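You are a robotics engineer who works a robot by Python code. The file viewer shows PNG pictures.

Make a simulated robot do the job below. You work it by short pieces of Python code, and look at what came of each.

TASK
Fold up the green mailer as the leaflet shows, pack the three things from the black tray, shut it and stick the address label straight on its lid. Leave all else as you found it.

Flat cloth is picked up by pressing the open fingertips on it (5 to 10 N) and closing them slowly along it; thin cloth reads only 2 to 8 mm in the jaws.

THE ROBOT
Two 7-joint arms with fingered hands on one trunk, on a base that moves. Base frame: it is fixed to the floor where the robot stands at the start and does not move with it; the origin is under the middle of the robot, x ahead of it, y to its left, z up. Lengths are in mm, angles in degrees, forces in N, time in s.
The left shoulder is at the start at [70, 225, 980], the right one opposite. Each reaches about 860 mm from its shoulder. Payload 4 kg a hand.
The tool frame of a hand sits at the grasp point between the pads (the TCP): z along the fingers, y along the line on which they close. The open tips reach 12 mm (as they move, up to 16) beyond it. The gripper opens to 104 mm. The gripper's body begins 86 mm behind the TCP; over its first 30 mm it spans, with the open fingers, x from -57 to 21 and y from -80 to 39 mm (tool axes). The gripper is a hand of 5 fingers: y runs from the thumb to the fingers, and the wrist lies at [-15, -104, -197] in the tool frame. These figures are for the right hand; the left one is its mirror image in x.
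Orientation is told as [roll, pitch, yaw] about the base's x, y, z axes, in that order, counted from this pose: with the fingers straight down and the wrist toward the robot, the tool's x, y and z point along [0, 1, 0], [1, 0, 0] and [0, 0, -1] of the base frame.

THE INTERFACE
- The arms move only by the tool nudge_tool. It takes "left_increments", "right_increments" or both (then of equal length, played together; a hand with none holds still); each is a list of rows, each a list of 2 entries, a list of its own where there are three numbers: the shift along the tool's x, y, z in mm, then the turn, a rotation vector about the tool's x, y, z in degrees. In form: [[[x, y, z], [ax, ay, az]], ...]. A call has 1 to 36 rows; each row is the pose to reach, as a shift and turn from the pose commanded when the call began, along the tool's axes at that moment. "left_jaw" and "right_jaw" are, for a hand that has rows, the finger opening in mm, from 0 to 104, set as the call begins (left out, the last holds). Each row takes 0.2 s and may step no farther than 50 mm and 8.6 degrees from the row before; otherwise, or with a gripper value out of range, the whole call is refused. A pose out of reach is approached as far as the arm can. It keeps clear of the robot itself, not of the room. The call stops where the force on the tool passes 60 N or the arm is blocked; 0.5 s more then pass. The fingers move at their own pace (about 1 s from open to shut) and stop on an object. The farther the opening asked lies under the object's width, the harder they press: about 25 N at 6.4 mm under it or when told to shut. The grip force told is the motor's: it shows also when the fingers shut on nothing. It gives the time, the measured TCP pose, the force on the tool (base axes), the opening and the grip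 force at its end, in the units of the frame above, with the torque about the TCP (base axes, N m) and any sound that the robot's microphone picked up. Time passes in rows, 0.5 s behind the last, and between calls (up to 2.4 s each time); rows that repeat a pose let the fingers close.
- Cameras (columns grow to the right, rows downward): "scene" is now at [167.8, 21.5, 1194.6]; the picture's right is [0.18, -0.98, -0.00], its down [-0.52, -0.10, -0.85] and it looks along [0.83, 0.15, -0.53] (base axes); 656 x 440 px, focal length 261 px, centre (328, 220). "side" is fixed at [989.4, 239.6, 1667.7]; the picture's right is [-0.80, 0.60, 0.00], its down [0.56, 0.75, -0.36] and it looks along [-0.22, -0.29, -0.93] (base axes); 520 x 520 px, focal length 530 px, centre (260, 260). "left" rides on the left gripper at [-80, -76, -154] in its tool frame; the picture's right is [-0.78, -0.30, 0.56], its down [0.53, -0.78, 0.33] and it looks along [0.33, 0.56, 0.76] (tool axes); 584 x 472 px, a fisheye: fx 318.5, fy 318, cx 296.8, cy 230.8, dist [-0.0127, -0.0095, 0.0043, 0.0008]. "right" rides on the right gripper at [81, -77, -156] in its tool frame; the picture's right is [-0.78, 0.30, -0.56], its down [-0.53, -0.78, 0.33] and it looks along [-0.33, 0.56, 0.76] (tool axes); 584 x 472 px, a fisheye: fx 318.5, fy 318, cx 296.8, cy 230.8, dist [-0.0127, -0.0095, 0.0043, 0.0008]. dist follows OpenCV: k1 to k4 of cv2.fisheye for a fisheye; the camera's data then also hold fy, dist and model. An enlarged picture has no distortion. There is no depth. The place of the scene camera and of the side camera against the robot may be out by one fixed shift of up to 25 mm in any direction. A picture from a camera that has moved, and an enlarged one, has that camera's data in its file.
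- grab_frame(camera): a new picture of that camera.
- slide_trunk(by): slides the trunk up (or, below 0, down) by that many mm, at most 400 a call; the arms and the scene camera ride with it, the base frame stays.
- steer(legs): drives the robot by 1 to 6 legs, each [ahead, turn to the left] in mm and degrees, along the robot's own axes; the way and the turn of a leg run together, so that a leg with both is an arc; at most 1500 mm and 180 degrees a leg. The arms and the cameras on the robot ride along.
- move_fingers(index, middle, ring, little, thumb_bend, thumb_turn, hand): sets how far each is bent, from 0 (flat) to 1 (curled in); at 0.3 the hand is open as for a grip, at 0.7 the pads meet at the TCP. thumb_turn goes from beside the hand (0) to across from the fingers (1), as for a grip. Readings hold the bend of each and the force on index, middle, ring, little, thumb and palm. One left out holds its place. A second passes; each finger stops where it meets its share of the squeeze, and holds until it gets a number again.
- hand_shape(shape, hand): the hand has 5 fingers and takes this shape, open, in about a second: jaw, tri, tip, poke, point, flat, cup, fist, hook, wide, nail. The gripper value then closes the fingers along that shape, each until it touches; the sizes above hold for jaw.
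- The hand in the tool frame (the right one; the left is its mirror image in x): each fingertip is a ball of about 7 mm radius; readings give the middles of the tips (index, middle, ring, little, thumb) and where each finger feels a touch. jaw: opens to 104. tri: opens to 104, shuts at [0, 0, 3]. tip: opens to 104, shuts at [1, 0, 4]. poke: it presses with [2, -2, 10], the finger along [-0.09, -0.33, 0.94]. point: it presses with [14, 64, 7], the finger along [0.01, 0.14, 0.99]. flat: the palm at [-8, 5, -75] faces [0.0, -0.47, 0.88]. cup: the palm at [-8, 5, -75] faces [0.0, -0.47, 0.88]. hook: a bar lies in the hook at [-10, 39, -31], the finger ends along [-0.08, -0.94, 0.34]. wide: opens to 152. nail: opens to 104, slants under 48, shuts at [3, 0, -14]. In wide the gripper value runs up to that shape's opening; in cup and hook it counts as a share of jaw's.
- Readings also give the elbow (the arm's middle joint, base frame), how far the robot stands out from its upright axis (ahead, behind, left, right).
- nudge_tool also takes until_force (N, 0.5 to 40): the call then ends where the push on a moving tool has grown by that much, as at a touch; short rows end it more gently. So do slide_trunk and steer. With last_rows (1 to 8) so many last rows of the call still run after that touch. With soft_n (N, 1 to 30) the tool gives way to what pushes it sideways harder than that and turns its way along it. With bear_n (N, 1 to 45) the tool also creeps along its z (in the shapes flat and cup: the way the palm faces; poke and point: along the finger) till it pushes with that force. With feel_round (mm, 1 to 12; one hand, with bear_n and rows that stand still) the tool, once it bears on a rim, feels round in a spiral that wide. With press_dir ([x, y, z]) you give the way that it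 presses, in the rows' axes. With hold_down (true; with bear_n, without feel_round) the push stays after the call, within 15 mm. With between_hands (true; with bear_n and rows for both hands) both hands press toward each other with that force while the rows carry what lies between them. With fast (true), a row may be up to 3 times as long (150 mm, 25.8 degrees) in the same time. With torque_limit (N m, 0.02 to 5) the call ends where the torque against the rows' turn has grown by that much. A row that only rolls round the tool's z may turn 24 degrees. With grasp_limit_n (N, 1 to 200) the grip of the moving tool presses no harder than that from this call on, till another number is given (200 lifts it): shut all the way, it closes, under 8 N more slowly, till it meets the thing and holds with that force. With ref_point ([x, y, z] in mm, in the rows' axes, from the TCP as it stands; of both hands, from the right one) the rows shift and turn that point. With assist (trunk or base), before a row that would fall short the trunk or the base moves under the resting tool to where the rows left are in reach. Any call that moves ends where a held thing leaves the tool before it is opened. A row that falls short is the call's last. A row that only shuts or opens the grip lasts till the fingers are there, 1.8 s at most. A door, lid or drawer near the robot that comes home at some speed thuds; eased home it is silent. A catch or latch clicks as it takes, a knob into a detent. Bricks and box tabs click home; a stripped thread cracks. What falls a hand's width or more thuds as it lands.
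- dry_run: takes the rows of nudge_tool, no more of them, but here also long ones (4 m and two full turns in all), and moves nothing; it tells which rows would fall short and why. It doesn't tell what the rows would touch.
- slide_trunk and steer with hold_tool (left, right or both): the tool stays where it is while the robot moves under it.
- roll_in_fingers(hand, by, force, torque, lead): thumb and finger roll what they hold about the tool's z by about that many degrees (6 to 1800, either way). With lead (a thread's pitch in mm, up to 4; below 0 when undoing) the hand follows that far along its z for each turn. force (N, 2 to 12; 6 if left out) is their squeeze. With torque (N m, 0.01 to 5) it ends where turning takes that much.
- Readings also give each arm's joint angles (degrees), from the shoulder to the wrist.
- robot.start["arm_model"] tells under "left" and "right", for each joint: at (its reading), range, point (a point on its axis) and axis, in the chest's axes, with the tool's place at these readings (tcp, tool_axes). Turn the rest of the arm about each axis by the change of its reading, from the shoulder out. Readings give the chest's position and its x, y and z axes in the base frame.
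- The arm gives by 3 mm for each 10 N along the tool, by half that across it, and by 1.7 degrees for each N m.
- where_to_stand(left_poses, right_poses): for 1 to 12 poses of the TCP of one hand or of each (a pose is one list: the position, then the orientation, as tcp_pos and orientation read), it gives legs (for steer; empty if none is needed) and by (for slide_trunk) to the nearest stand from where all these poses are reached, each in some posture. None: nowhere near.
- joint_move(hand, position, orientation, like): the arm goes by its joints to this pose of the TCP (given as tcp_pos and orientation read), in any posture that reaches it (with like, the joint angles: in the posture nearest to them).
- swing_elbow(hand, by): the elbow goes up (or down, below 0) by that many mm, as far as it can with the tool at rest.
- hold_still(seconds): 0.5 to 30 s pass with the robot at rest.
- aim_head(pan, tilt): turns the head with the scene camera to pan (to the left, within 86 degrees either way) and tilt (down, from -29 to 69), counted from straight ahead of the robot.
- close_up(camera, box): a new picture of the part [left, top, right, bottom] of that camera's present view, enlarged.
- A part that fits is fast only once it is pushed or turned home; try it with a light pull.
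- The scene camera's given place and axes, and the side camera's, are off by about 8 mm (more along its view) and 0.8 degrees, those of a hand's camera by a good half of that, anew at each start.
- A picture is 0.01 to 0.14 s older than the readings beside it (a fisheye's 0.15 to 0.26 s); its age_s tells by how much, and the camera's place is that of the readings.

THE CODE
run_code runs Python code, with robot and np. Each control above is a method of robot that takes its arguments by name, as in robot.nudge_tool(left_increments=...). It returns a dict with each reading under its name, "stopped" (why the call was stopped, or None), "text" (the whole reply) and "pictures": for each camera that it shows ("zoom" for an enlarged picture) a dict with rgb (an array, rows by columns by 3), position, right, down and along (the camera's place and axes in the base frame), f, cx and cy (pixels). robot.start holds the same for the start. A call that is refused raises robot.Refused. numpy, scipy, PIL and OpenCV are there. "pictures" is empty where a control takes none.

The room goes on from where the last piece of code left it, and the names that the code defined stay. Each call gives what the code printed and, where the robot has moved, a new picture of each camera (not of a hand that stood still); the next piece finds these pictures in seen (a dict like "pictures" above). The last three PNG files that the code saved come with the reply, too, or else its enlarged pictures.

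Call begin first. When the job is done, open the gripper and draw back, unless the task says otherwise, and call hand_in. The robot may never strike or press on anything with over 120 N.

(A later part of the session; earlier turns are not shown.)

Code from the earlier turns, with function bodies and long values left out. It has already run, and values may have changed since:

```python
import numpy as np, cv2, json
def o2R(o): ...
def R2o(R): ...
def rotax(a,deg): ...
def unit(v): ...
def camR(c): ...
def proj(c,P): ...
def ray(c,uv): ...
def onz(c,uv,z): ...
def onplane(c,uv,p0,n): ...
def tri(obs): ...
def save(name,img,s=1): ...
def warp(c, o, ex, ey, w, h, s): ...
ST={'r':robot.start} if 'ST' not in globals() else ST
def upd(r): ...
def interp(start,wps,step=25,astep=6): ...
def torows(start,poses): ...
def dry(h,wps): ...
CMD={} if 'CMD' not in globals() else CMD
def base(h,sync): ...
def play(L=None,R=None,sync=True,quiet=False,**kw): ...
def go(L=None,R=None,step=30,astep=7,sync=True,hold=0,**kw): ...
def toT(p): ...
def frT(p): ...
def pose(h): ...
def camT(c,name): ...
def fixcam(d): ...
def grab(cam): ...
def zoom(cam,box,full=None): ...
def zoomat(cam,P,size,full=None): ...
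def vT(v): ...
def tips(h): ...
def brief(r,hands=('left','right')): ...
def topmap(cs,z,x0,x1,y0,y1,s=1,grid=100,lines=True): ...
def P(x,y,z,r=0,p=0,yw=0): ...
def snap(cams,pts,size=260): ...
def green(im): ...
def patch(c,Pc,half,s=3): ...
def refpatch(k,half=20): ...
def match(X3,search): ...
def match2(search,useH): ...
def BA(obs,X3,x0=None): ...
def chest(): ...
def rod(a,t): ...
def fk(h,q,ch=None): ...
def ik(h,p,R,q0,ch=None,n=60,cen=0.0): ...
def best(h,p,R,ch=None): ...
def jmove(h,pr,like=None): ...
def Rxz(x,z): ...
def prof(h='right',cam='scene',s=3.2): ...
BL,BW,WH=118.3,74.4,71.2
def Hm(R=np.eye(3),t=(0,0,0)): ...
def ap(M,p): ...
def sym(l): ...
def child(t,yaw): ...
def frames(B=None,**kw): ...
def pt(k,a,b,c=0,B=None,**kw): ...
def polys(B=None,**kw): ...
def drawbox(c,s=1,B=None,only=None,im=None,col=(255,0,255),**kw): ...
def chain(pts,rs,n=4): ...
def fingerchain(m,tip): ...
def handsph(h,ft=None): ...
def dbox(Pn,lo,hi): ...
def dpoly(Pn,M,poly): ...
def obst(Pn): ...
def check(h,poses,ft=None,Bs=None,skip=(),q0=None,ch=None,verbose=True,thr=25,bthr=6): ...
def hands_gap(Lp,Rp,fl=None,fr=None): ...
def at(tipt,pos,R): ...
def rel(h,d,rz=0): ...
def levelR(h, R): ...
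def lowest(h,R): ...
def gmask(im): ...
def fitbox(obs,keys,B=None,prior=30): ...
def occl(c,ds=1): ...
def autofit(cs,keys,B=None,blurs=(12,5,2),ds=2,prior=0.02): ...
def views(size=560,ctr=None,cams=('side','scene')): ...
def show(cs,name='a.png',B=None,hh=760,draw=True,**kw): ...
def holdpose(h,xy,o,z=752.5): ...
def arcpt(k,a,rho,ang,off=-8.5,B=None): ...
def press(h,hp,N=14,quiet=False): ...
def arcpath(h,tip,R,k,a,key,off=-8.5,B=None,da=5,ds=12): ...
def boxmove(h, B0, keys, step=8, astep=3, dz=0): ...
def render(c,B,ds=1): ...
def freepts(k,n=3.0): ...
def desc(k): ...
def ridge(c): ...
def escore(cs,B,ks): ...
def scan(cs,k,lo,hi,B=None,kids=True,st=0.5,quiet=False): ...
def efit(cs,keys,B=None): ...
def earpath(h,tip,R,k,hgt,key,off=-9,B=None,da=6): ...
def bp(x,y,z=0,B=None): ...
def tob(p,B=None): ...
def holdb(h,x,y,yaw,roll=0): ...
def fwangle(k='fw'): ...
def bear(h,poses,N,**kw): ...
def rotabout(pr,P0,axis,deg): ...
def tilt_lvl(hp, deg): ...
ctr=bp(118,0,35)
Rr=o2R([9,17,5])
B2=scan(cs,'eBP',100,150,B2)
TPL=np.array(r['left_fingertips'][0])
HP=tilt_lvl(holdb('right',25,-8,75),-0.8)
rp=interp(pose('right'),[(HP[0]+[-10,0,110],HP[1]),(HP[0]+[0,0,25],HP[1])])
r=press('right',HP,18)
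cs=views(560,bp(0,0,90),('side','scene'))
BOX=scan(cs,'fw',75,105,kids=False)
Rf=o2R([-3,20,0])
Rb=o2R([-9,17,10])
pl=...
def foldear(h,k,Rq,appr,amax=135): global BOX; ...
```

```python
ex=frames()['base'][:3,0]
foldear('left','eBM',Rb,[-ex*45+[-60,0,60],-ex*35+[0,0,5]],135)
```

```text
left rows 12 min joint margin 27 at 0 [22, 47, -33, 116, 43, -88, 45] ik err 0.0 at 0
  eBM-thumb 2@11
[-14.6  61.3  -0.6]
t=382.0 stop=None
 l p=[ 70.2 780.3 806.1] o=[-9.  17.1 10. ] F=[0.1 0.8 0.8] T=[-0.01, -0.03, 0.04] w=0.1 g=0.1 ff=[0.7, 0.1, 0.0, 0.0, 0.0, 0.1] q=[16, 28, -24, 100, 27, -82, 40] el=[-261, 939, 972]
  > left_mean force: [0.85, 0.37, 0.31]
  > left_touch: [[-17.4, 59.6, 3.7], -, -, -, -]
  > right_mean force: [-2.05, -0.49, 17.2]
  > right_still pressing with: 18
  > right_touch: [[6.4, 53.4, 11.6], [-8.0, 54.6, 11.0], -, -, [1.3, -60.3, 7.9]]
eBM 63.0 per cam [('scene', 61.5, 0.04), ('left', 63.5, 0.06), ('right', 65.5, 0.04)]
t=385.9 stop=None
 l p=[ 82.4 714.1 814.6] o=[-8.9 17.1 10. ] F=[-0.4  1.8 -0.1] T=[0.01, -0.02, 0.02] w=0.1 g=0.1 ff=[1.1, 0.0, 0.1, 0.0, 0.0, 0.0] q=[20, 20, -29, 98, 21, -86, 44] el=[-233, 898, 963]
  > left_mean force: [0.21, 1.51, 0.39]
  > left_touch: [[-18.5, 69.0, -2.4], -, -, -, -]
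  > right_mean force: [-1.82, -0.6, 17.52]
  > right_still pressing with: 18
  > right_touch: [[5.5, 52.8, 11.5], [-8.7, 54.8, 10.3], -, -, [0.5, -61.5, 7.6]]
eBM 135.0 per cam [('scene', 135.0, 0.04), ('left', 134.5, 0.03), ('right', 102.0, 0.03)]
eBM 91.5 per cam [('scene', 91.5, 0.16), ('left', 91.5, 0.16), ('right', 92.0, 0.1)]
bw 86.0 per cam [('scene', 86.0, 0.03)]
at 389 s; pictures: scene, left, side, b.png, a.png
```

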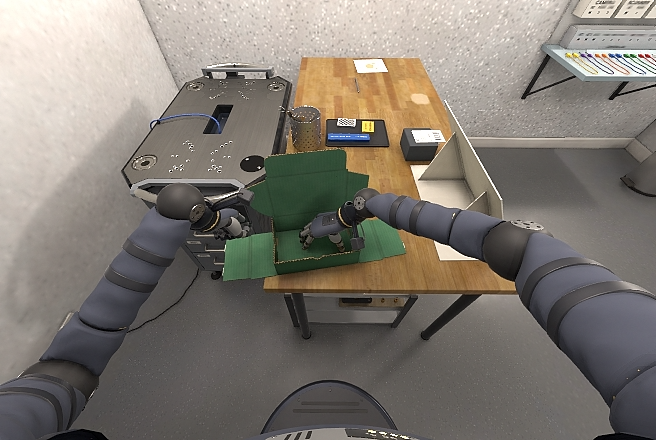

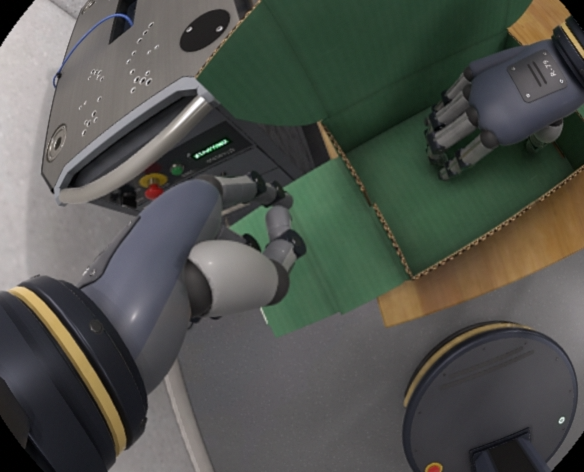

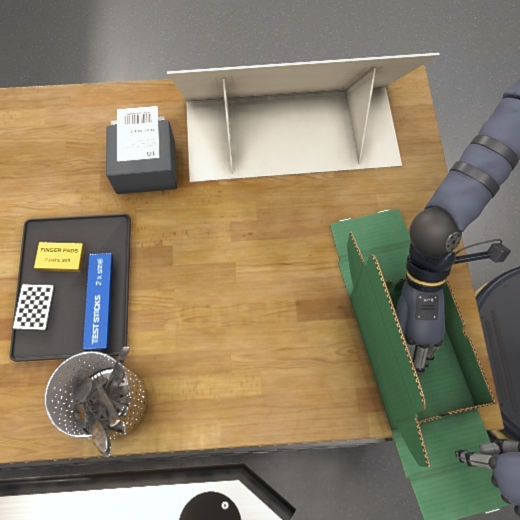

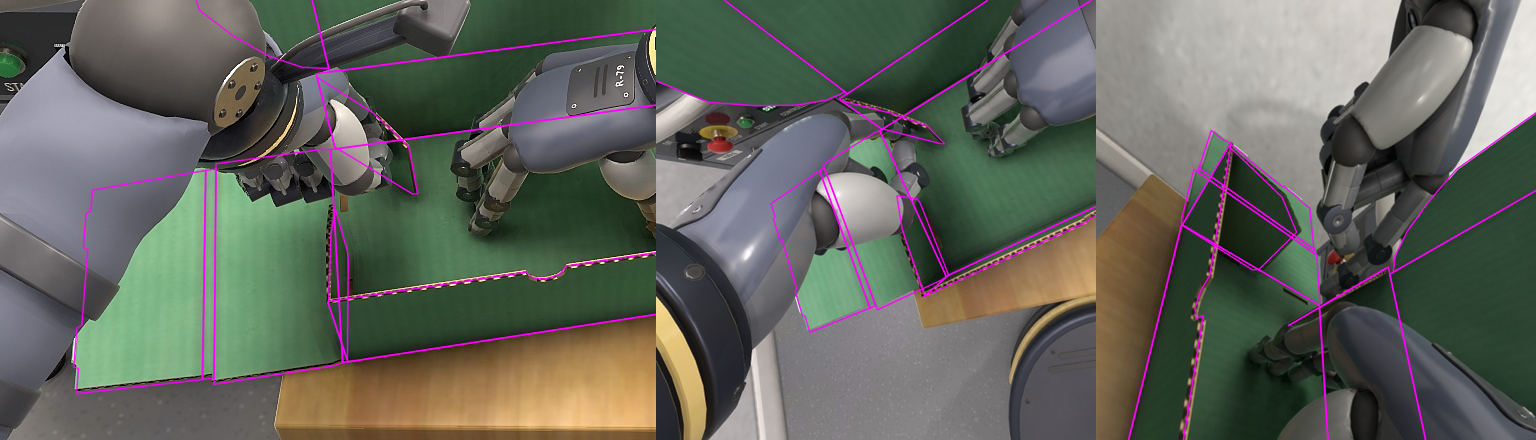

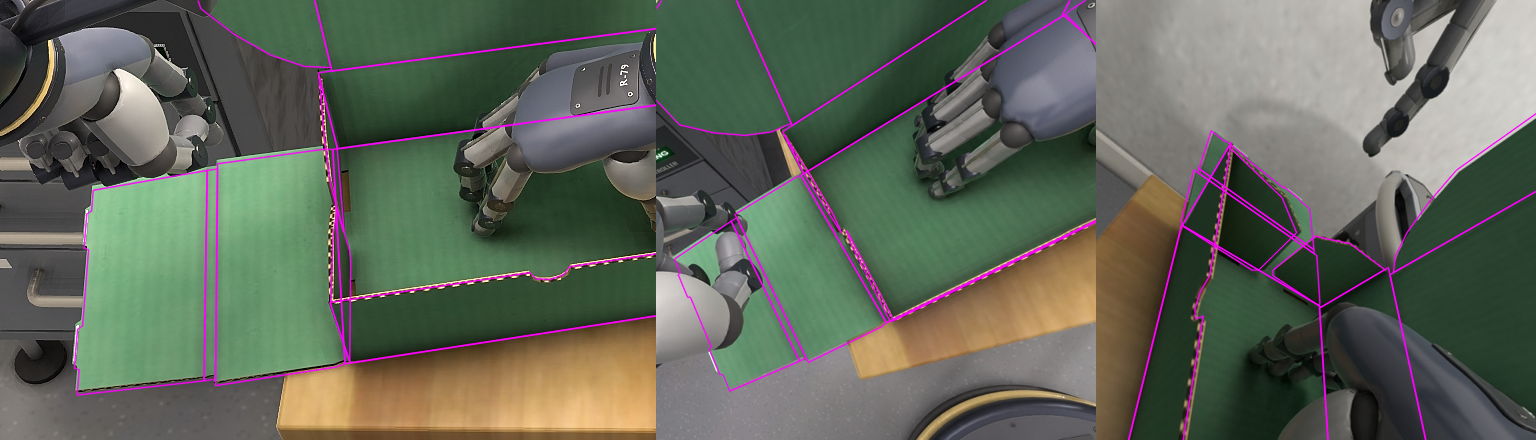

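```python
BOX.update(eFM=93,eBM=91.5,fw=89,bw=86)
r=go(L=P(20,900,900,0,0,-30),quiet=True)
r=go(R=(pose('right')[0]+[0,0,10],pose('right')[1]),step=5,quiet=True)
r=play(R=[CMD['right']]*4,right_jaw=84,quiet=True,sync=False)
HP=tilt_lvl(holdb('right',42,-10,78),-0.8);check('right',[HP],thr=45,bthr=12)
r=go(R=(HP[0]+[0,0,8],HP[1]),step=6,quiet=True);r=go(R=(HP[0]+[0,0,1],HP[1]),step=4,quiet=True,sync=False)
r=bear('right',[CMD['right']]*6,22)
r=upd(robot.hand_shape(shape='flat',hand='left'));r=upd(robot.hold_still(seconds=0.7));TL=np.array(r['left_fingertips'][1]);print(r['left_fingertips'])
cs=views(560,bp(0,0,90),('side','scene'));BOX=autofit(cs,['x','y','yaw','bw'],BOX,blurs=(5,2));BOX=scan(cs,'fw',75,105,kids=False)
def sp(S_,u,z,y=0):
    sg=1 if S_=='P' else -1;return bp(sg*(BL-u),y,z)
def sR(S_,alpha,dyaw=0):
    # tool y points inward and up by alpha
    return o2R([0,-alpha,BOX['yaw']+(180 if S_=='P' else 0)+dyaw])
def sideA(S_,tip,y,dyaw,phimax=98):
    pl=[];Bs=[]
    for th in list(np.arange(-10,88,5.))+[90]:
        rho=136 if th<15 else max(112,136-(th-15)*0.6)
        t=np.radians(th);u=-rho*np.cos(t)-10*np.sin(t);z=rho*np.sin(t)-10*np.cos(t)
        pl.append(at(tip,sp(S_,u,z,y),sR(S_,20,dyaw)));Bs.append({**BOX,'s'+S_:th})
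    for ph in np.arange(8,phimax+1,7.5):
        t=np.radians(ph);h2=np.radians(min(ph*0.6,90));hu,hz=6.3*np.sin(h2),71.5+6.3*np.cos(h2);rho=min(50,34+ph*0.5)
        u=hu+rho*np.sin(t)-10*np.cos(t);z=hz+rho*np.cos(t)+10*np.sin(t)
        pl.append(at(tip,sp(S_,u,z,y),sR(S_,20-max(0,ph-30)*0.35,dyaw)));Bs.append({**BOX,'s'+S_:90,'t'+S_:ph*0.6,'i'+S_:ph*0.4})
    return pl,Bs
pl,Bs=sideA('M',TL,-5,8)
ap_=interp(pose('left'),[(pl[0][0]+[-20,60,90],pl[0][1]),(pl[0][0]+[-8,45,0],pl[0][1]),pl[0]])
check('left',ap_+pl,Bs=[BOX]*len(ap_)+Bs,thr=35);print(hands_gap(pl,[pose('right')]),len(ap_),len(pl))
```

```text
t=394.2 stop=stopped in row 4 (right hand): the held thing left the tool; the commanded pose is now the measured one
 r p=[122.9 598.2 765.2] o=[-0.4 -0.5 85.6] F=[-0.1 -0.2  0.9] T=[0.01, 0.01, -0.02] w=84.1 g=0.0 ff=[0.1, 0.1, 0.1, 0.0, 0.0, 0.0] q=[59, 14, -90, 58, 100, -42, -56] el=[-70, 287, 1085]
  > left_mean force: [-0.03, 0.01, 0.08]
  > right_mean force: [-1.43, -1.85, 6.22]
  > stopped in row 4 (right hand): the held thing left the tool; the commanded pose is now the measured one
right rows 1 min joint margin 37 at 0 [53, 14, -77, 56, 95, -50, -64] ik err 0.0 at 0
  base-index 2@0; base-middle 2@0; base-ring 6@0; base-thumb 0@0; eFP-thumb 11@0; table-index 4@0; table-little 24@0; table-middle 4@0; table-ring 9@0; table-thumb 3@0
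t=397.9 stop=None
 r p=[125.7 583.7 764.7] o=[ 0.  -1.2 88.3] F=[-3.   1.  24.2] T=[-0.98, 0.07, -0.15] w=86.4 g=0.1 ff=[0.0, 3.5, 0.1, 0.1, 19.5, 0.0] q=[58, 14, -87, 54, 103, -45, -65] el=[-75, 287, 1079]
  > left_mean force: [-0.04, 0.08, -0.03]
  > right_mean force: [-0.18, 1.74, 17.74]
  > right_still pressing with: 22
  > right_touch: [-, [-9.2, 51.2, 12.2], -, -, [4.3, -58.6, 10.5]]
[[-11.5, 95.7, -24.4], [10.7, 105.1, -19.0], [33.3, 97.1, -23.9], [54.7, 74.5, -35.8], [-41.3, 55.8, -46.6]]
{'x': 128.4, 'y': 623.6, 'yaw': -79.4, 'bw': 86.0} cost 669
fw 89.0 per cam [('side', 89.5, 0.13), ('scene', 89.0, 0.28)]
left rows 48 min joint margin 0 at 10 [39, 34, -8, 2, 89, -89, -136] ik err 1913.7 at 16
  iM-index -7@15; iM-middle -5@14; iM-ring -3@14
(45, 33, 'middle', 'middle') 14 34
at 400 s; pictures: scene, right, left, side, 577_zoom.png, 579_zoom.png
```

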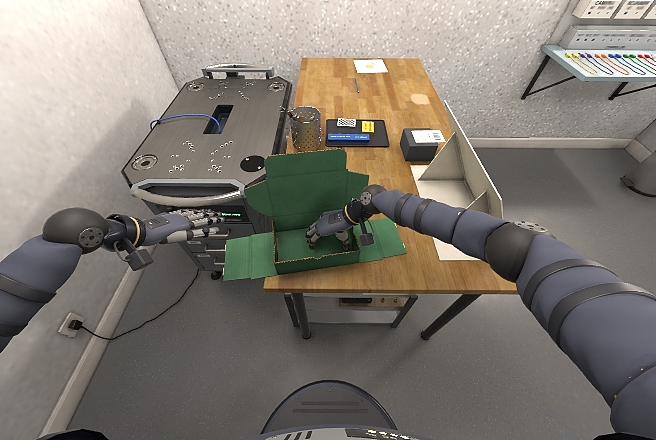

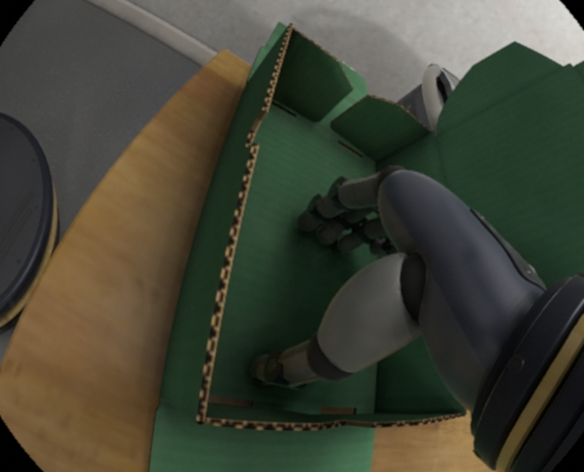

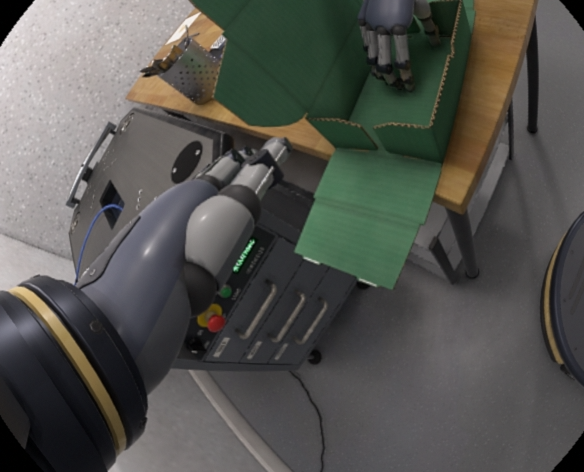

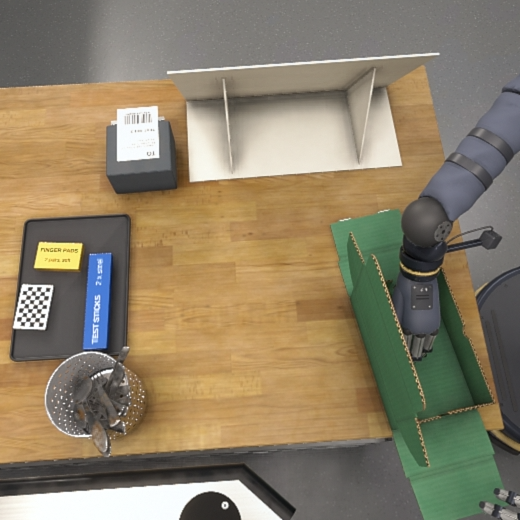

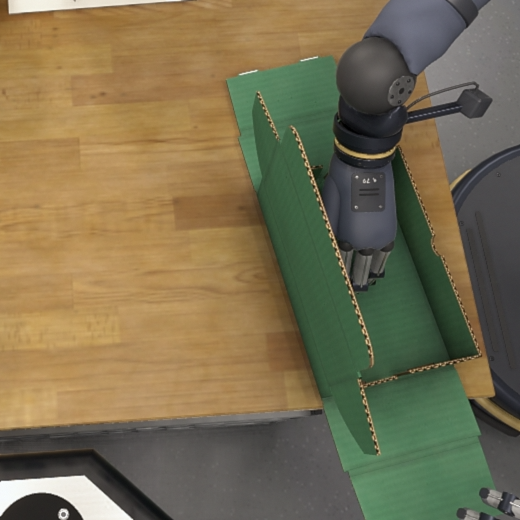

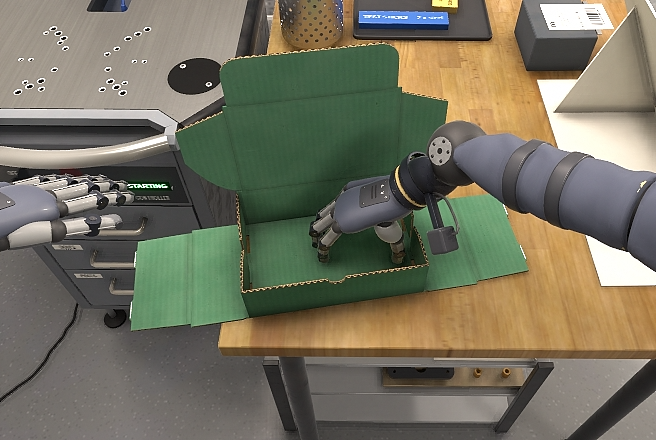

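```python
CMD['right']=pose('right')
r=bear('right',[tilt_lvl(CMD['right'],d) for d in (0.8,1.6,1.6,1.6,1.6)],22)
def sideA(S_,tip,y,dy0,dy1,phimax=98):
    pl=[];Bs=[]
    for th in list(np.arange(-10,88,5.))+[90]:
        rho=134 if th<15 else max(112,134-(th-15)*0.6);dyaw=dy0+(dy1-dy0)*np.clip((th-10)/70,0,1)
        t=np.radians(th);u=-rho*np.cos(t)-10*np.sin(t);z=rho*np.sin(t)-10*np.cos(t)
        pl.append(at(tip,sp(S_,u,z,y),sR(S_,20,dyaw)));Bs.append({**BOX,'s'+S_:th})
    for ph in np.arange(8,phimax+1,7.5):
        t=np.radians(ph);h2=np.radians(min(ph*0.6,90));hu,hz=6.3*np.sin(h2),71.5+6.3*np.cos(h2);rho=min(50,34+ph*0.5)
        u=hu+rho*np.sin(t)-10*np.cos(t);z=hz+rho*np.cos(t)+10*np.sin(t)
        pl.append(at(tip,sp(S_,u,z,y),sR(S_,20-max(0,ph-30)*0.35,dy1)));Bs.append({**BOX,'s'+S_:90,'t'+S_:ph*0.6,'i'+S_:ph*0.4})
    return pl,Bs
for dy0,dz in ((35,0),(45,0),(35,-80),(25,-120)):
    pl,Bs=sideA('M',TL,0,dy0,10);ch=(chest()[0]+[0,0,dz],chest()[1]);print(dy0,dz,best('right',*pose('right'),ch)[:3])
    check('left',pl,Bs=Bs,thr=35,ch=ch,q0=best('left',*pl[0],ch)[0])
```

```text
t=400.8 stop=None
 r p=[125.9 582.4 763.8] o=[-0.3 -0.7 88.3] F=[-2.  -2.  22.3] T=[-0.26, -0.0, -0.2] w=83.1 g=0.1 ff=[0.1, 8.8, 0.0, 0.0, 13.4, 0.1] q=[58, 14, -87, 55, 102, -45, -64] el=[-75, 284, 1079]
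  > left_mean force: [0.07, -0.1, -0.49]
  > right_mean force: [-3.58, -1.03, 22.08]
  > right_still pressing with: 22
  > right_touch: [-, [-8.6, 49.0, 11.8], -, -, [2.3, -54.8, 10.3]]
35 0 (array([ 59.6,  13.7, -90.4,  54.3, -73.9,  43.8, 115.3]), np.float64(7.706809277578541e-06), np.float64(36.70123609363961))
left rows 34 min joint margin 34 at 33 [55, 52, -82, 91, -89, 44, 138] ik err 0.0 at 26
  iM-index -9@5; iM-middle -7@0; iM-ring 0@0; iM-thumb -2@1
45 0 (array([ 59.6,  13.7, -90.4,  54.3, -73.9,  43.8, 115.3]), np.float64(7.706809277578541e-06), np.float64(36.70123609363961))
left rows 34 min joint margin 34 at 33 [55, 52, -82, 91, -89, 44, 138] ik err 0.0 at 32
  iM-index -9@7; iM-middle -8@0; iM-ring 2@0; iM-thumb -1@0
35 -80 (array([ 70.9,  19.3, -97.3,  68.1, -71.1,  43.2, 126.5]), np.float64(6.54095761598041e-06), np.float64(42.28343158212344))
left rows 34 min joint margin 28 at 33 [64, 57, -82, 99, -87, 50, 144] ik err 0.0 at 28
  iM-index -9@5; iM-middle -7@0; iM-ring 0@0; iM-thumb -2@1
25 -120 (array([  77. ,   20.9, -100.4,   72.9,  -68.2,   43.2,  130. ]), np.float64(6.120527318747355e-06), np.float64(42.02370258080566))
left rows 34 min joint margin 25 at 33 [70, 59, -83, 102, -85, 53, 147] ik err 0.0 at 29
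  iM-index -9@1; iM-middle -6@0; iM-ring -2@0
at 401 s; pictures: scene, side
```

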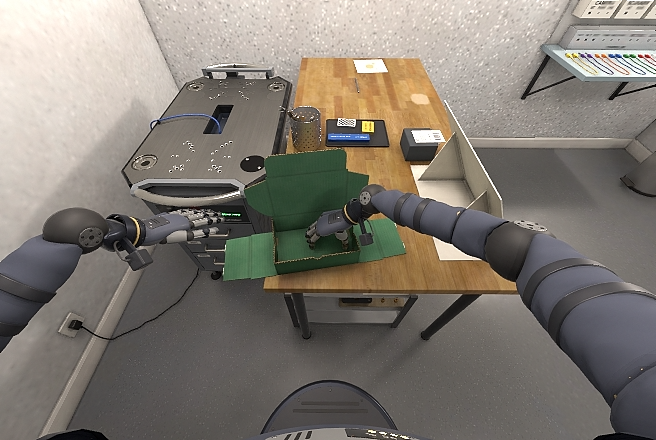

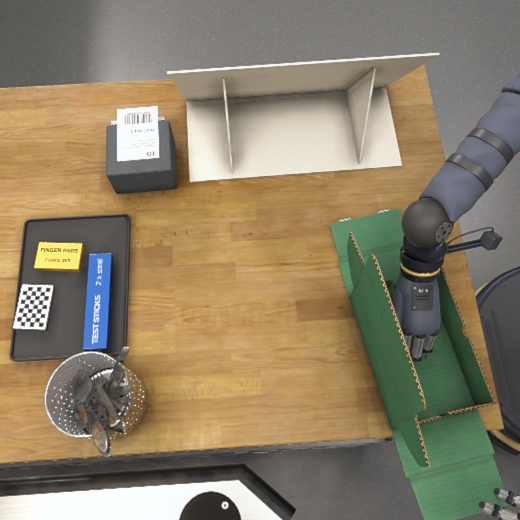

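```python
pl,Bs=sideA('M',TL,12,35,10)
p0=(pl[0][0]+[0,0,-8],pl[0][1]);ex=frames()['base'][:3,0]
ap_=interp(pose('left'),[(p0[0]-ex*50+[-50,0,110],p0[1]),(p0[0]-ex*35+[-45,0,0],p0[1]),p0])
check('left',ap_,thr=35,bthr=10);print(dry('left',ap_+pl[:12]))
r=play(L=ap_)
```

```text
left rows 15 min joint margin 31 at 0 [-10, 58, -1, 113, 67, -53, -16] ik err 0.0 at 13
  iM-index 9@14
every row is in reach
left fingertips at the last pose, as now bent (base frame): [[747.0, 457.0, 827.0], [770.0, 446.0, 826.0], [792.0, 455.0, 828.0], [814.0, 481.0, 831.0], [718.0, 503.0, 835.0]]
t=404.3 stop=None
 l p=[ 19.2 927.9 655. ] o=[ -0.2 -19.9 -44.4] F=[-0.2  0.2 -0.2] T=[0.05, 0.02, -0.02] w=96.0 g=0.0 ff=[0.1, 0.0, 0.0, 0.1, 0.0, 0.1] q=[1, 29, 1, 56, 101, -55, -102] el=[-337, 955, 962]
  > right_still pressing with: 22
  > right_touch: [-, [-8.5, 50.1, 12.5], -, -, [2.8, -55.5, 9.4]]
at 404 s; pictures: scene, left, side
```

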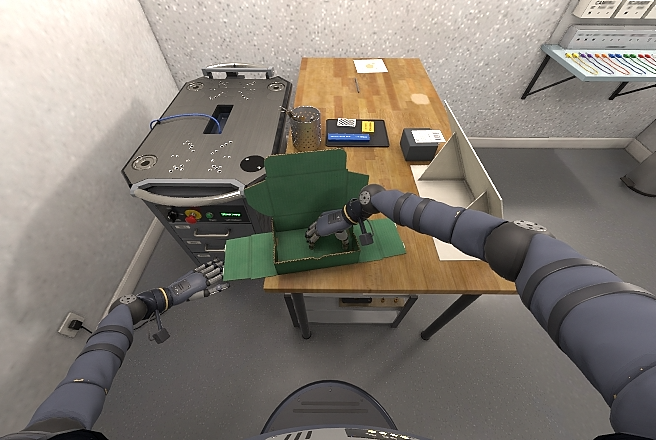

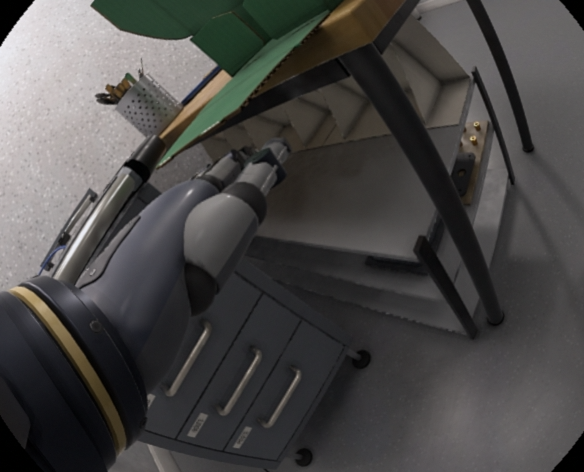

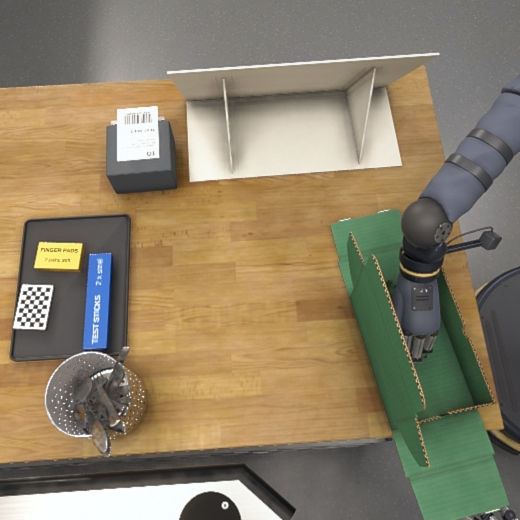

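```python
r=play(L=pl[:21]+[pl[20]]*2,sync=False,until_force=5)
def sviews(S_,cams=('side','scene','left','right'),size=260): return views(size,sp(S_,10,70),cams)
def sfit(S_,cs,B,rng=((60,100),(0,100),(0,110))):
    s,t,i='s'+S_,'t'+S_,'i'+S_;bst=(-1,)
    for a in np.arange(rng[0][0],rng[0][1]+.1,1.5):
        for ph in np.arange(rng[1][0]+rng[2][0],rng[1][1]+rng[2][1]+.1,2.):
            Bx={**B,s:a,t:ph*0.5,i:ph*0.5};v=escore(cs,Bx,[i])+0.6*escore(cs,Bx,[s])
            if v>bst[0]: bst=(v,Bx)
    return efit(cs,[s,t,i],bst[1])
cs=sviews('M');B2=sfit('M',cs,BOX,((66,96),(0,25),(0,25)));show(cs,B=B2,hh=440)
```

```text
t=414.4 stop=None
 l p=[ 74.3 833.7 809. ] o=[  0.1 -20.3 -69.2] F=[ 0.1  1.4 -0.1] T=[-0.06, -0.02, 0.0] w=0.0 g=0.1 ff=[0.0, 0.9, 0.0, 0.1, 0.1, 0.0] q=[14, 38, -14, 77, 96, -68, -82] el=[-278, 992, 998]
  > left_mean force: [0.61, 0.7, 0.13]
  > left_touch: [-, [6.2, 114.3, -17.7], -, -, -]
  > right_mean force: [-0.53, -1.11, 22.11]
  > right_still pressing with: 22
  > right_touch: [-, [-8.3, 50.3, 12.5], -, -, [3.6, -56.1, 10.0]]
{'sM': 86.1, 'tM': 6.1, 'iM': 7.5}
at 414 s; pictures: scene, left, side, a.png
```

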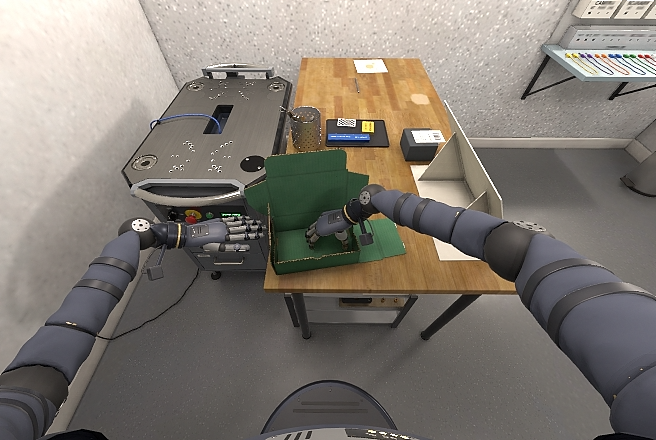

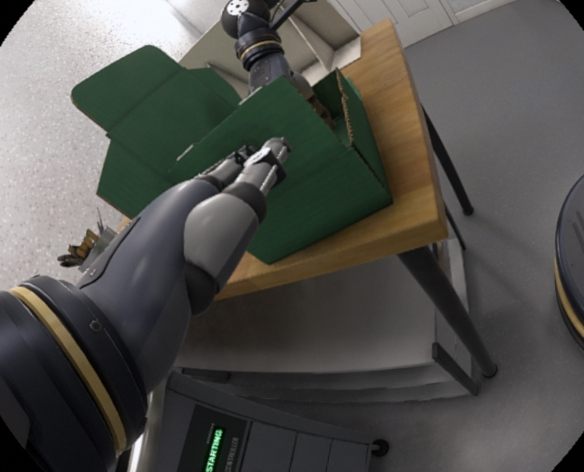

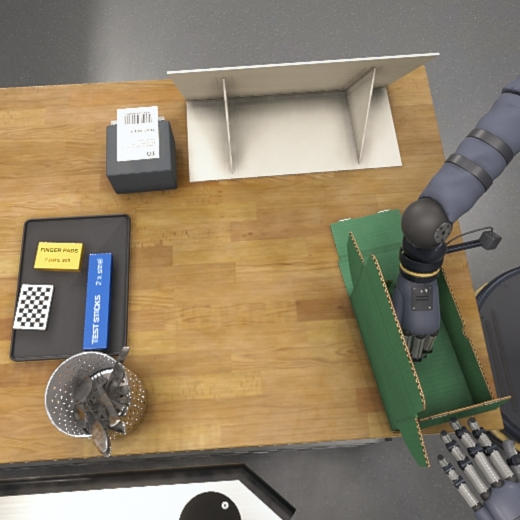

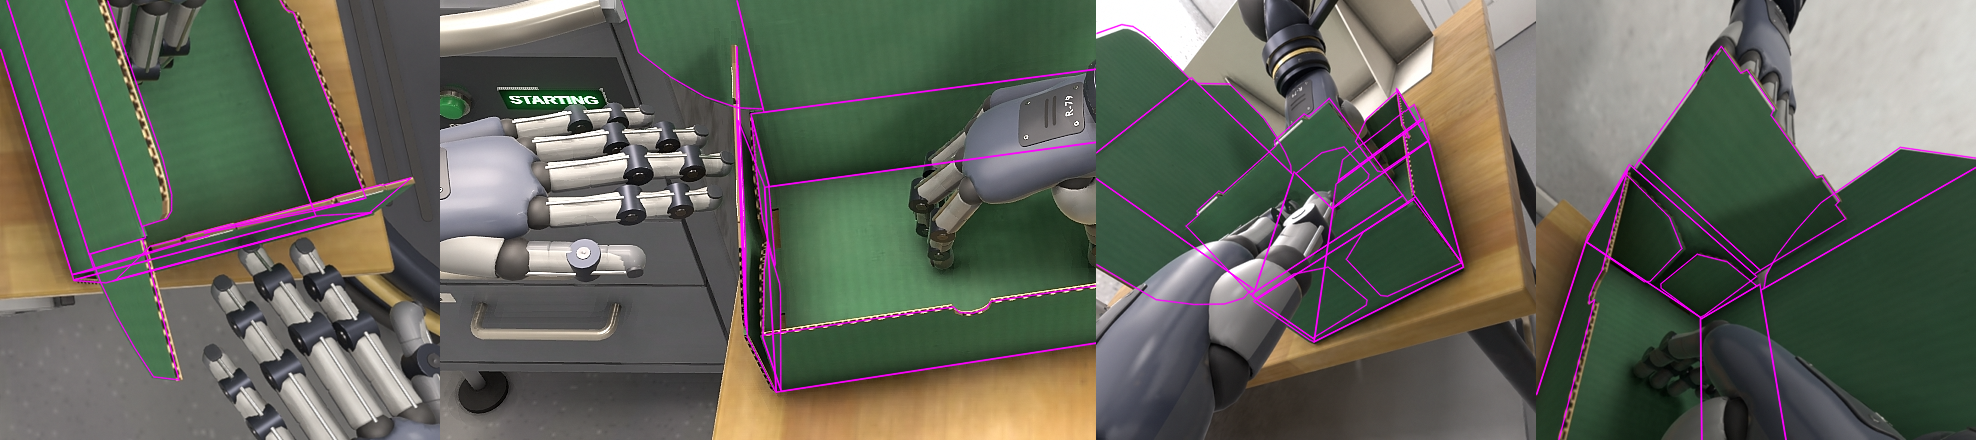

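```python
r=play(L=pl[21:]+[pl[-1]]*2,sync=False,until_force=6)
cs=sviews('M');B2=sfit('M',cs,BOX,((76,100),(35,55),(35,60)));show(cs,B=B2,hh=440)
c=zoomat('scene',sp('M',5,70,-72),50);c2=zoomat('left',sp('M',5,70,-72),50);show([c,c2],'b.png',hh=500,draw=False)
```

```text
t=418.3 stop=None
 l p=[ 81.6 780.4 816.4] o=[  0.2   3.4 -69.5] F=[ 0.4 -0.1  1.9] T=[-0.16, -0.08, 0.03] w=0.0 g=0.1 ff=[0.1, 1.8, 0.0, 0.1, 0.1, 0.0] q=[25, 36, -31, 88, 68, -72, -50] el=[-229, 978, 1011]
  > left_mean force: [0.17, 0.32, 2.04]
  > left_touch: [-, [10.7, 106.0, -14.2], -, -, -]
  > right_mean force: [0.5, -0.37, 21.56]
  > right_still pressing with: 22
  > right_touch: [-, [-7.2, 49.7, 12.1], -, -, [4.2, -56.3, 10.1]]
{'sM': 91.9, 'tM': 45.2, 'iM': 45.9}
at 418 s; pictures: scene, left, side, a.png, b.png
```

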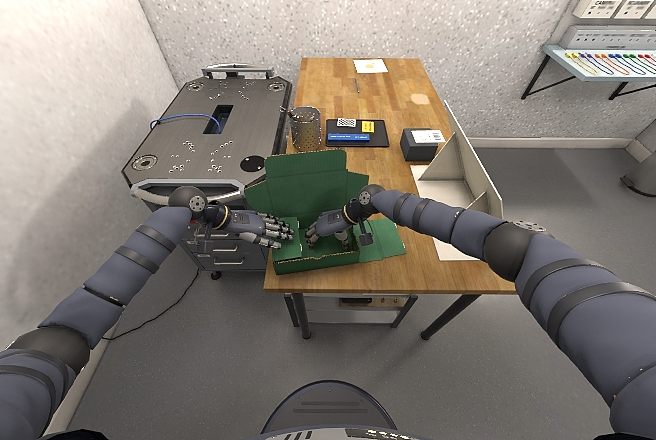

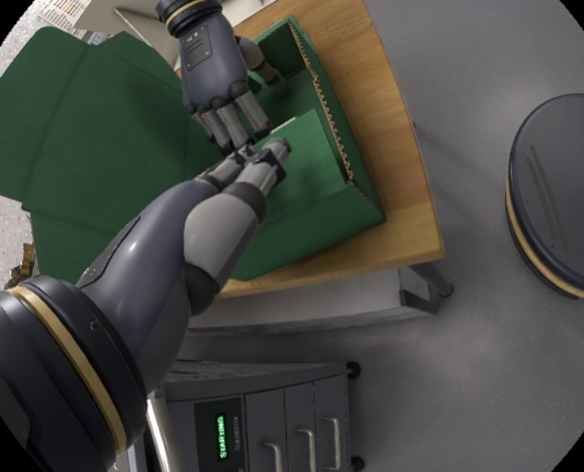

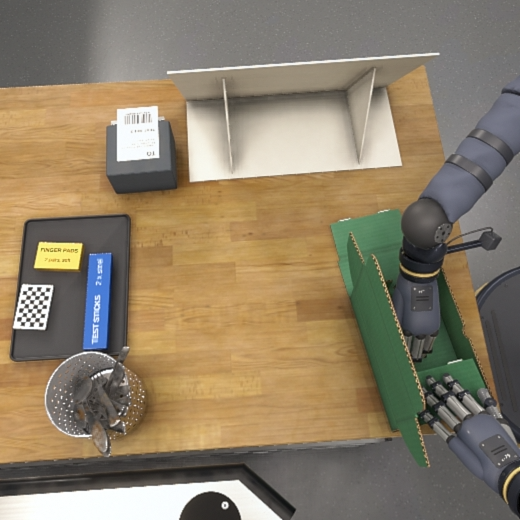

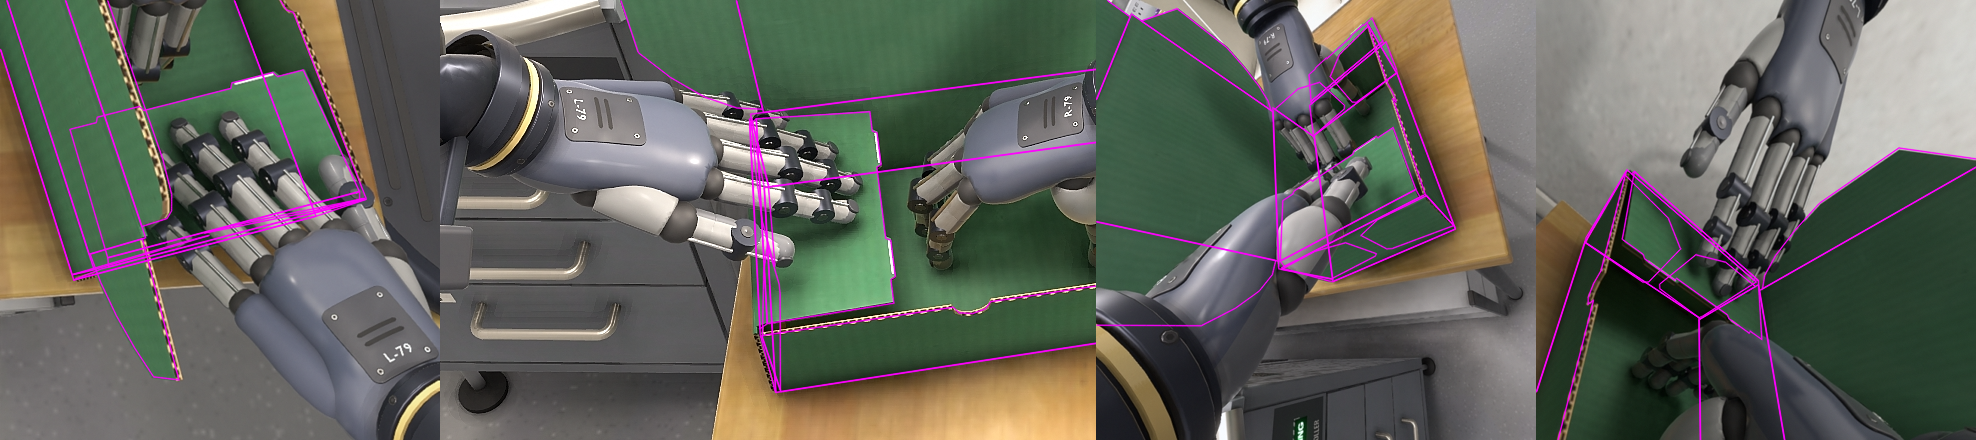

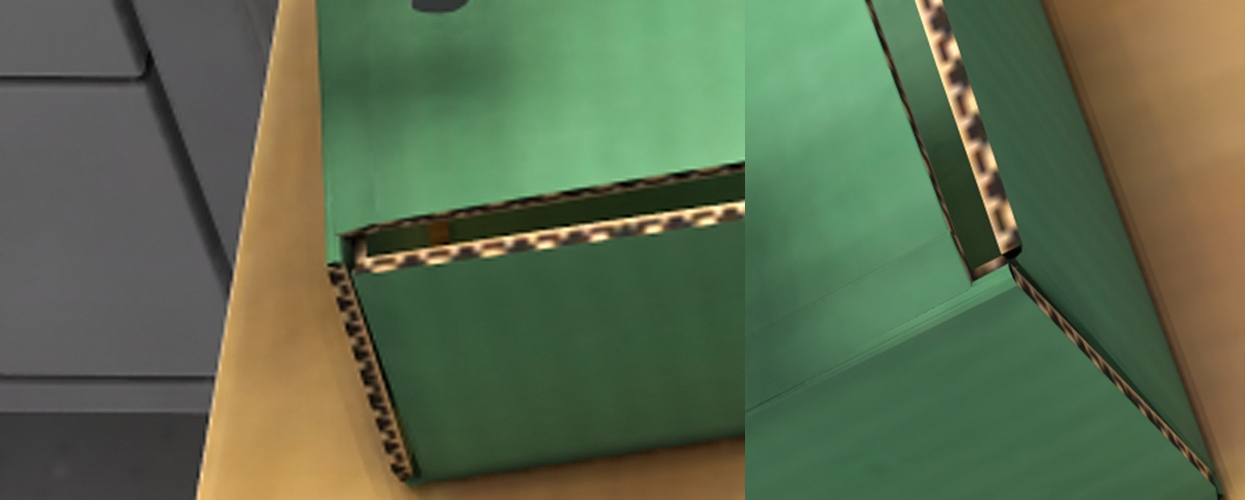

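```python
def suz(S_,p):
    q=np.atleast_2d(tob(p));sg=1 if S_=='P' else -1;return np.c_[BL-sg*q[:,0],q[:,2],q[:,1]]
def togrip(h,S_,y=5):
    K='L' if h=='left' else 'R';sx=1 if h=='left' else -1
    r=upd(robot.move_fingers(hand=h,thumb_bend=0.3,thumb_turn=0.97))
    for b,tp in ((0.1,(92,-8)),(0.2,(76,0)),(0.3,(59,4))):
        r=go(**{K:at([11*sx,tp[0],tp[1]],sp(S_,50,82,y),sR(S_,0,0))},step=6,astep=4,quiet=True,until_force=6)
        if r['stopped']: return
        r=upd(robot.move_fingers(hand=h,index=b,middle=b,ring=b,little=b))
        print(b,r[h+'_fingertips'][1],r[h+'_finger forces'],suz(S_,tips(h))[[1,4]].round(0).tolist())
togrip('left','M')
cs=sviews('M');B2=sfit('M',cs,BOX,((76,100),(35,55),(35,60)));show(cs,B=B2,hh=440)
```

```text
0.1 [10.4, 97.3, -11.3] [0.0, 1.3, 0.0, 0.0, 0.0, 0.1] [[54.0, 85.0, 6.0], [-103.0, 72.0, -10.0]]
0.2 [11.5, 82.5, -1.3] [0.0, 1.2, 0.0, 0.0, 0.1, 0.1] [[56.0, 83.0, 6.0], [-87.0, 80.0, -11.0]]
0.3 [11.2, 67.9, 5.3] [0.0, 1.1, 0.0, 0.1, 0.0, 0.0] [[60.0, 81.0, 4.0], [-68.0, 83.0, -12.0]]
{'sM': 82.3, 'tM': 48.3, 'iM': 48.7}
at 427 s; pictures: scene, left, side, a.png
```

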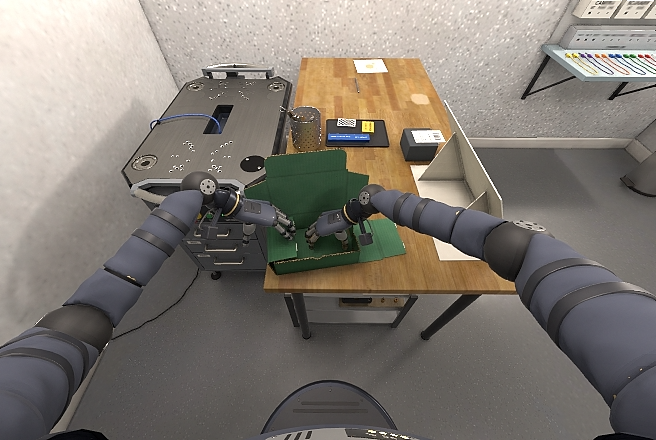

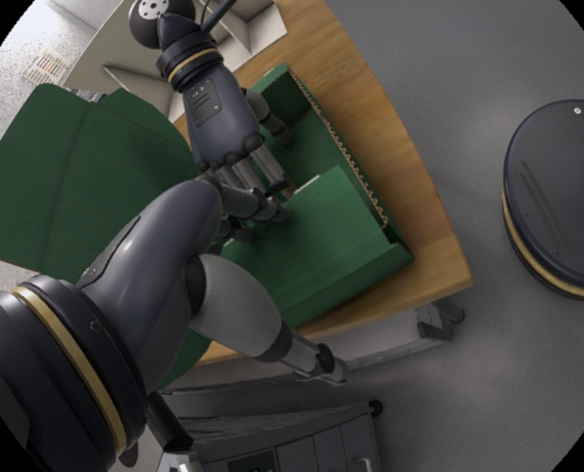

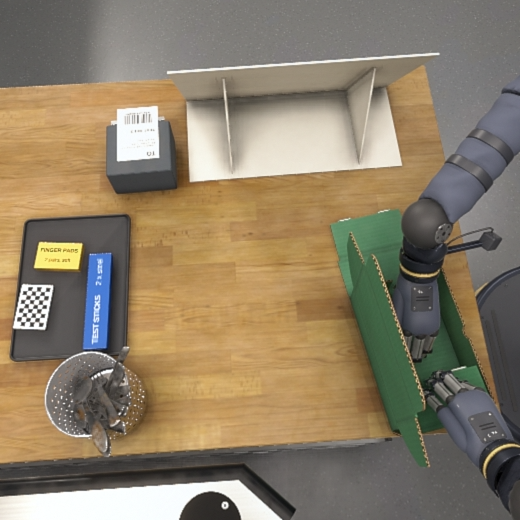

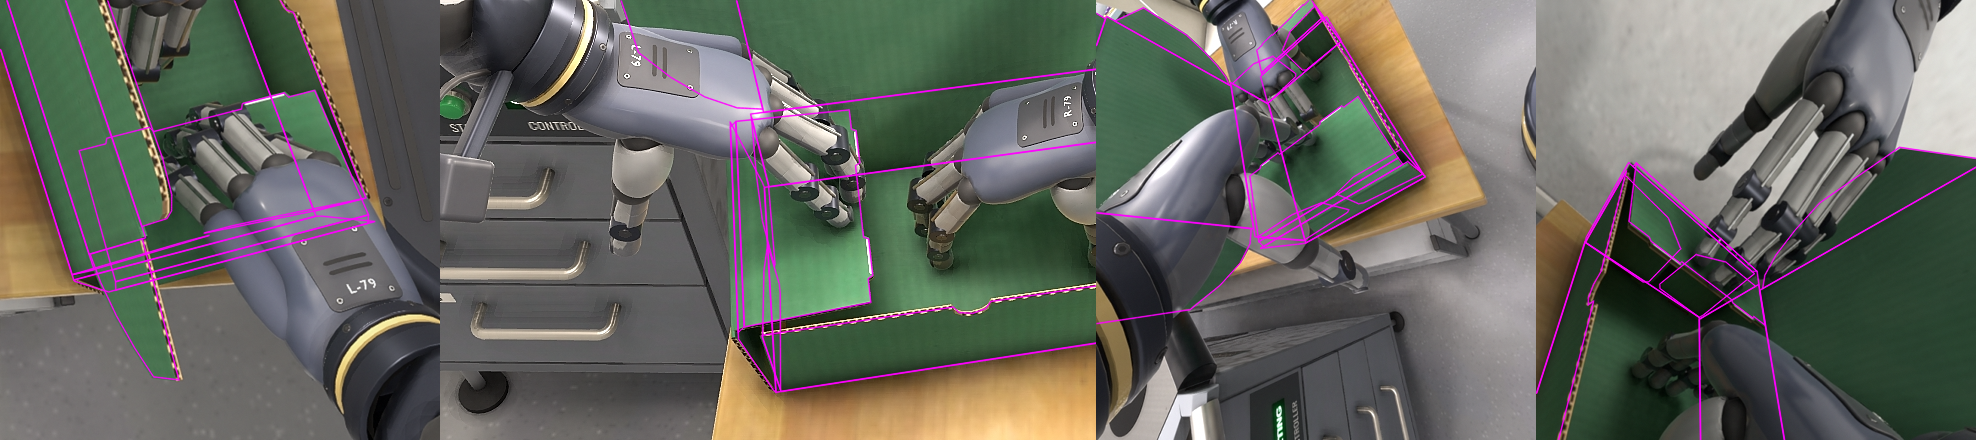

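```python
def stat(h,S_,r=None):
    r=r or ST['r'];print('  bend',r[h+'_bend'],'ff',r[h+'_finger forces'],'F',vT(r.get(h+'_mean force',r[h+'_force'])),'uzy',suz(S_,tips(h))[[0,1,2,4]].round(0).tolist(),[l for l in r['text'].split('\n') if 'sound' in l or 'click' in l or 'heard' in l])
tf=np.array(ST['r']['left_fingertips'][1])
r=go(L=at(tf,sp('M',55,81,5),sR('M',19,0)),step=6,astep=3,quiet=True,until_force=6);stat('left','M')
for b in (0.5,0.62,0.7):
    r=upd(robot.move_fingers(hand='left',thumb_bend=b));stat('left','M')
print(r['left_fingertips'])
cs=sviews('M');B2=sfit('M',cs,BOX,((76,100),(35,55),(35,60)));show(cs,B=B2,hh=440)
```

```text
bend [0.3, 0.28, 0.29, 0.37, 0.33, 0.96] ff [0.3, 0.8, 0.0, 0.0, 0.0, 0.1] F [-0.9 -0.5  0.8] uzy [[46.0, 79.0, -10.0], [51.0, 81.0, 6.0], [47.0, 82.0, 24.0], [-66.0, 41.0, -8.0]] []
  bend [0.31, 0.31, 0.29, 0.37, 0.55, 0.97] ff [0.0, 0.9, 0.0, 0.0, 0.1, 0.0] F [ 0.2 -0.7  1. ] uzy [[46.0, 80.0, -10.0], [46.0, 78.0, 7.0], [47.0, 82.0, 24.0], [-43.0, 48.0, -7.0]] []
  bend [0.3, 0.31, 0.29, 0.37, 0.5, 0.98] ff [0.0, 0.8, 0.0, 0.1, 0.0, 0.0] F [-0.1 -0.4  1. ] uzy [[46.0, 79.0, -10.0], [46.0, 78.0, 7.0], [46.0, 82.0, 24.0], [-27.0, 54.0, -7.0]] []
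  bend [0.31, 0.31, 0.29, 0.37, 0.67, 1.0] ff [0.2, 0.5, 0.0, 0.1, 0.1, 0.0] F [-0.1 -0.   0.4] uzy [[45.0, 80.0, -10.0], [45.0, 78.0, 8.0], [46.0, 82.0, 24.0], [-15.0, 61.0, -8.0]] []
[[-6.0, 57.6, 2.1], [12.1, 57.2, 3.5], [28.4, 59.7, 0.9], [46.7, 51.9, -17.3], [-4.0, -5.1, 0.7]]
{'sM': 88.0, 'tM': 47.6, 'iM': 48.3}
at 433 s; pictures: scene, left, side, a.png
```

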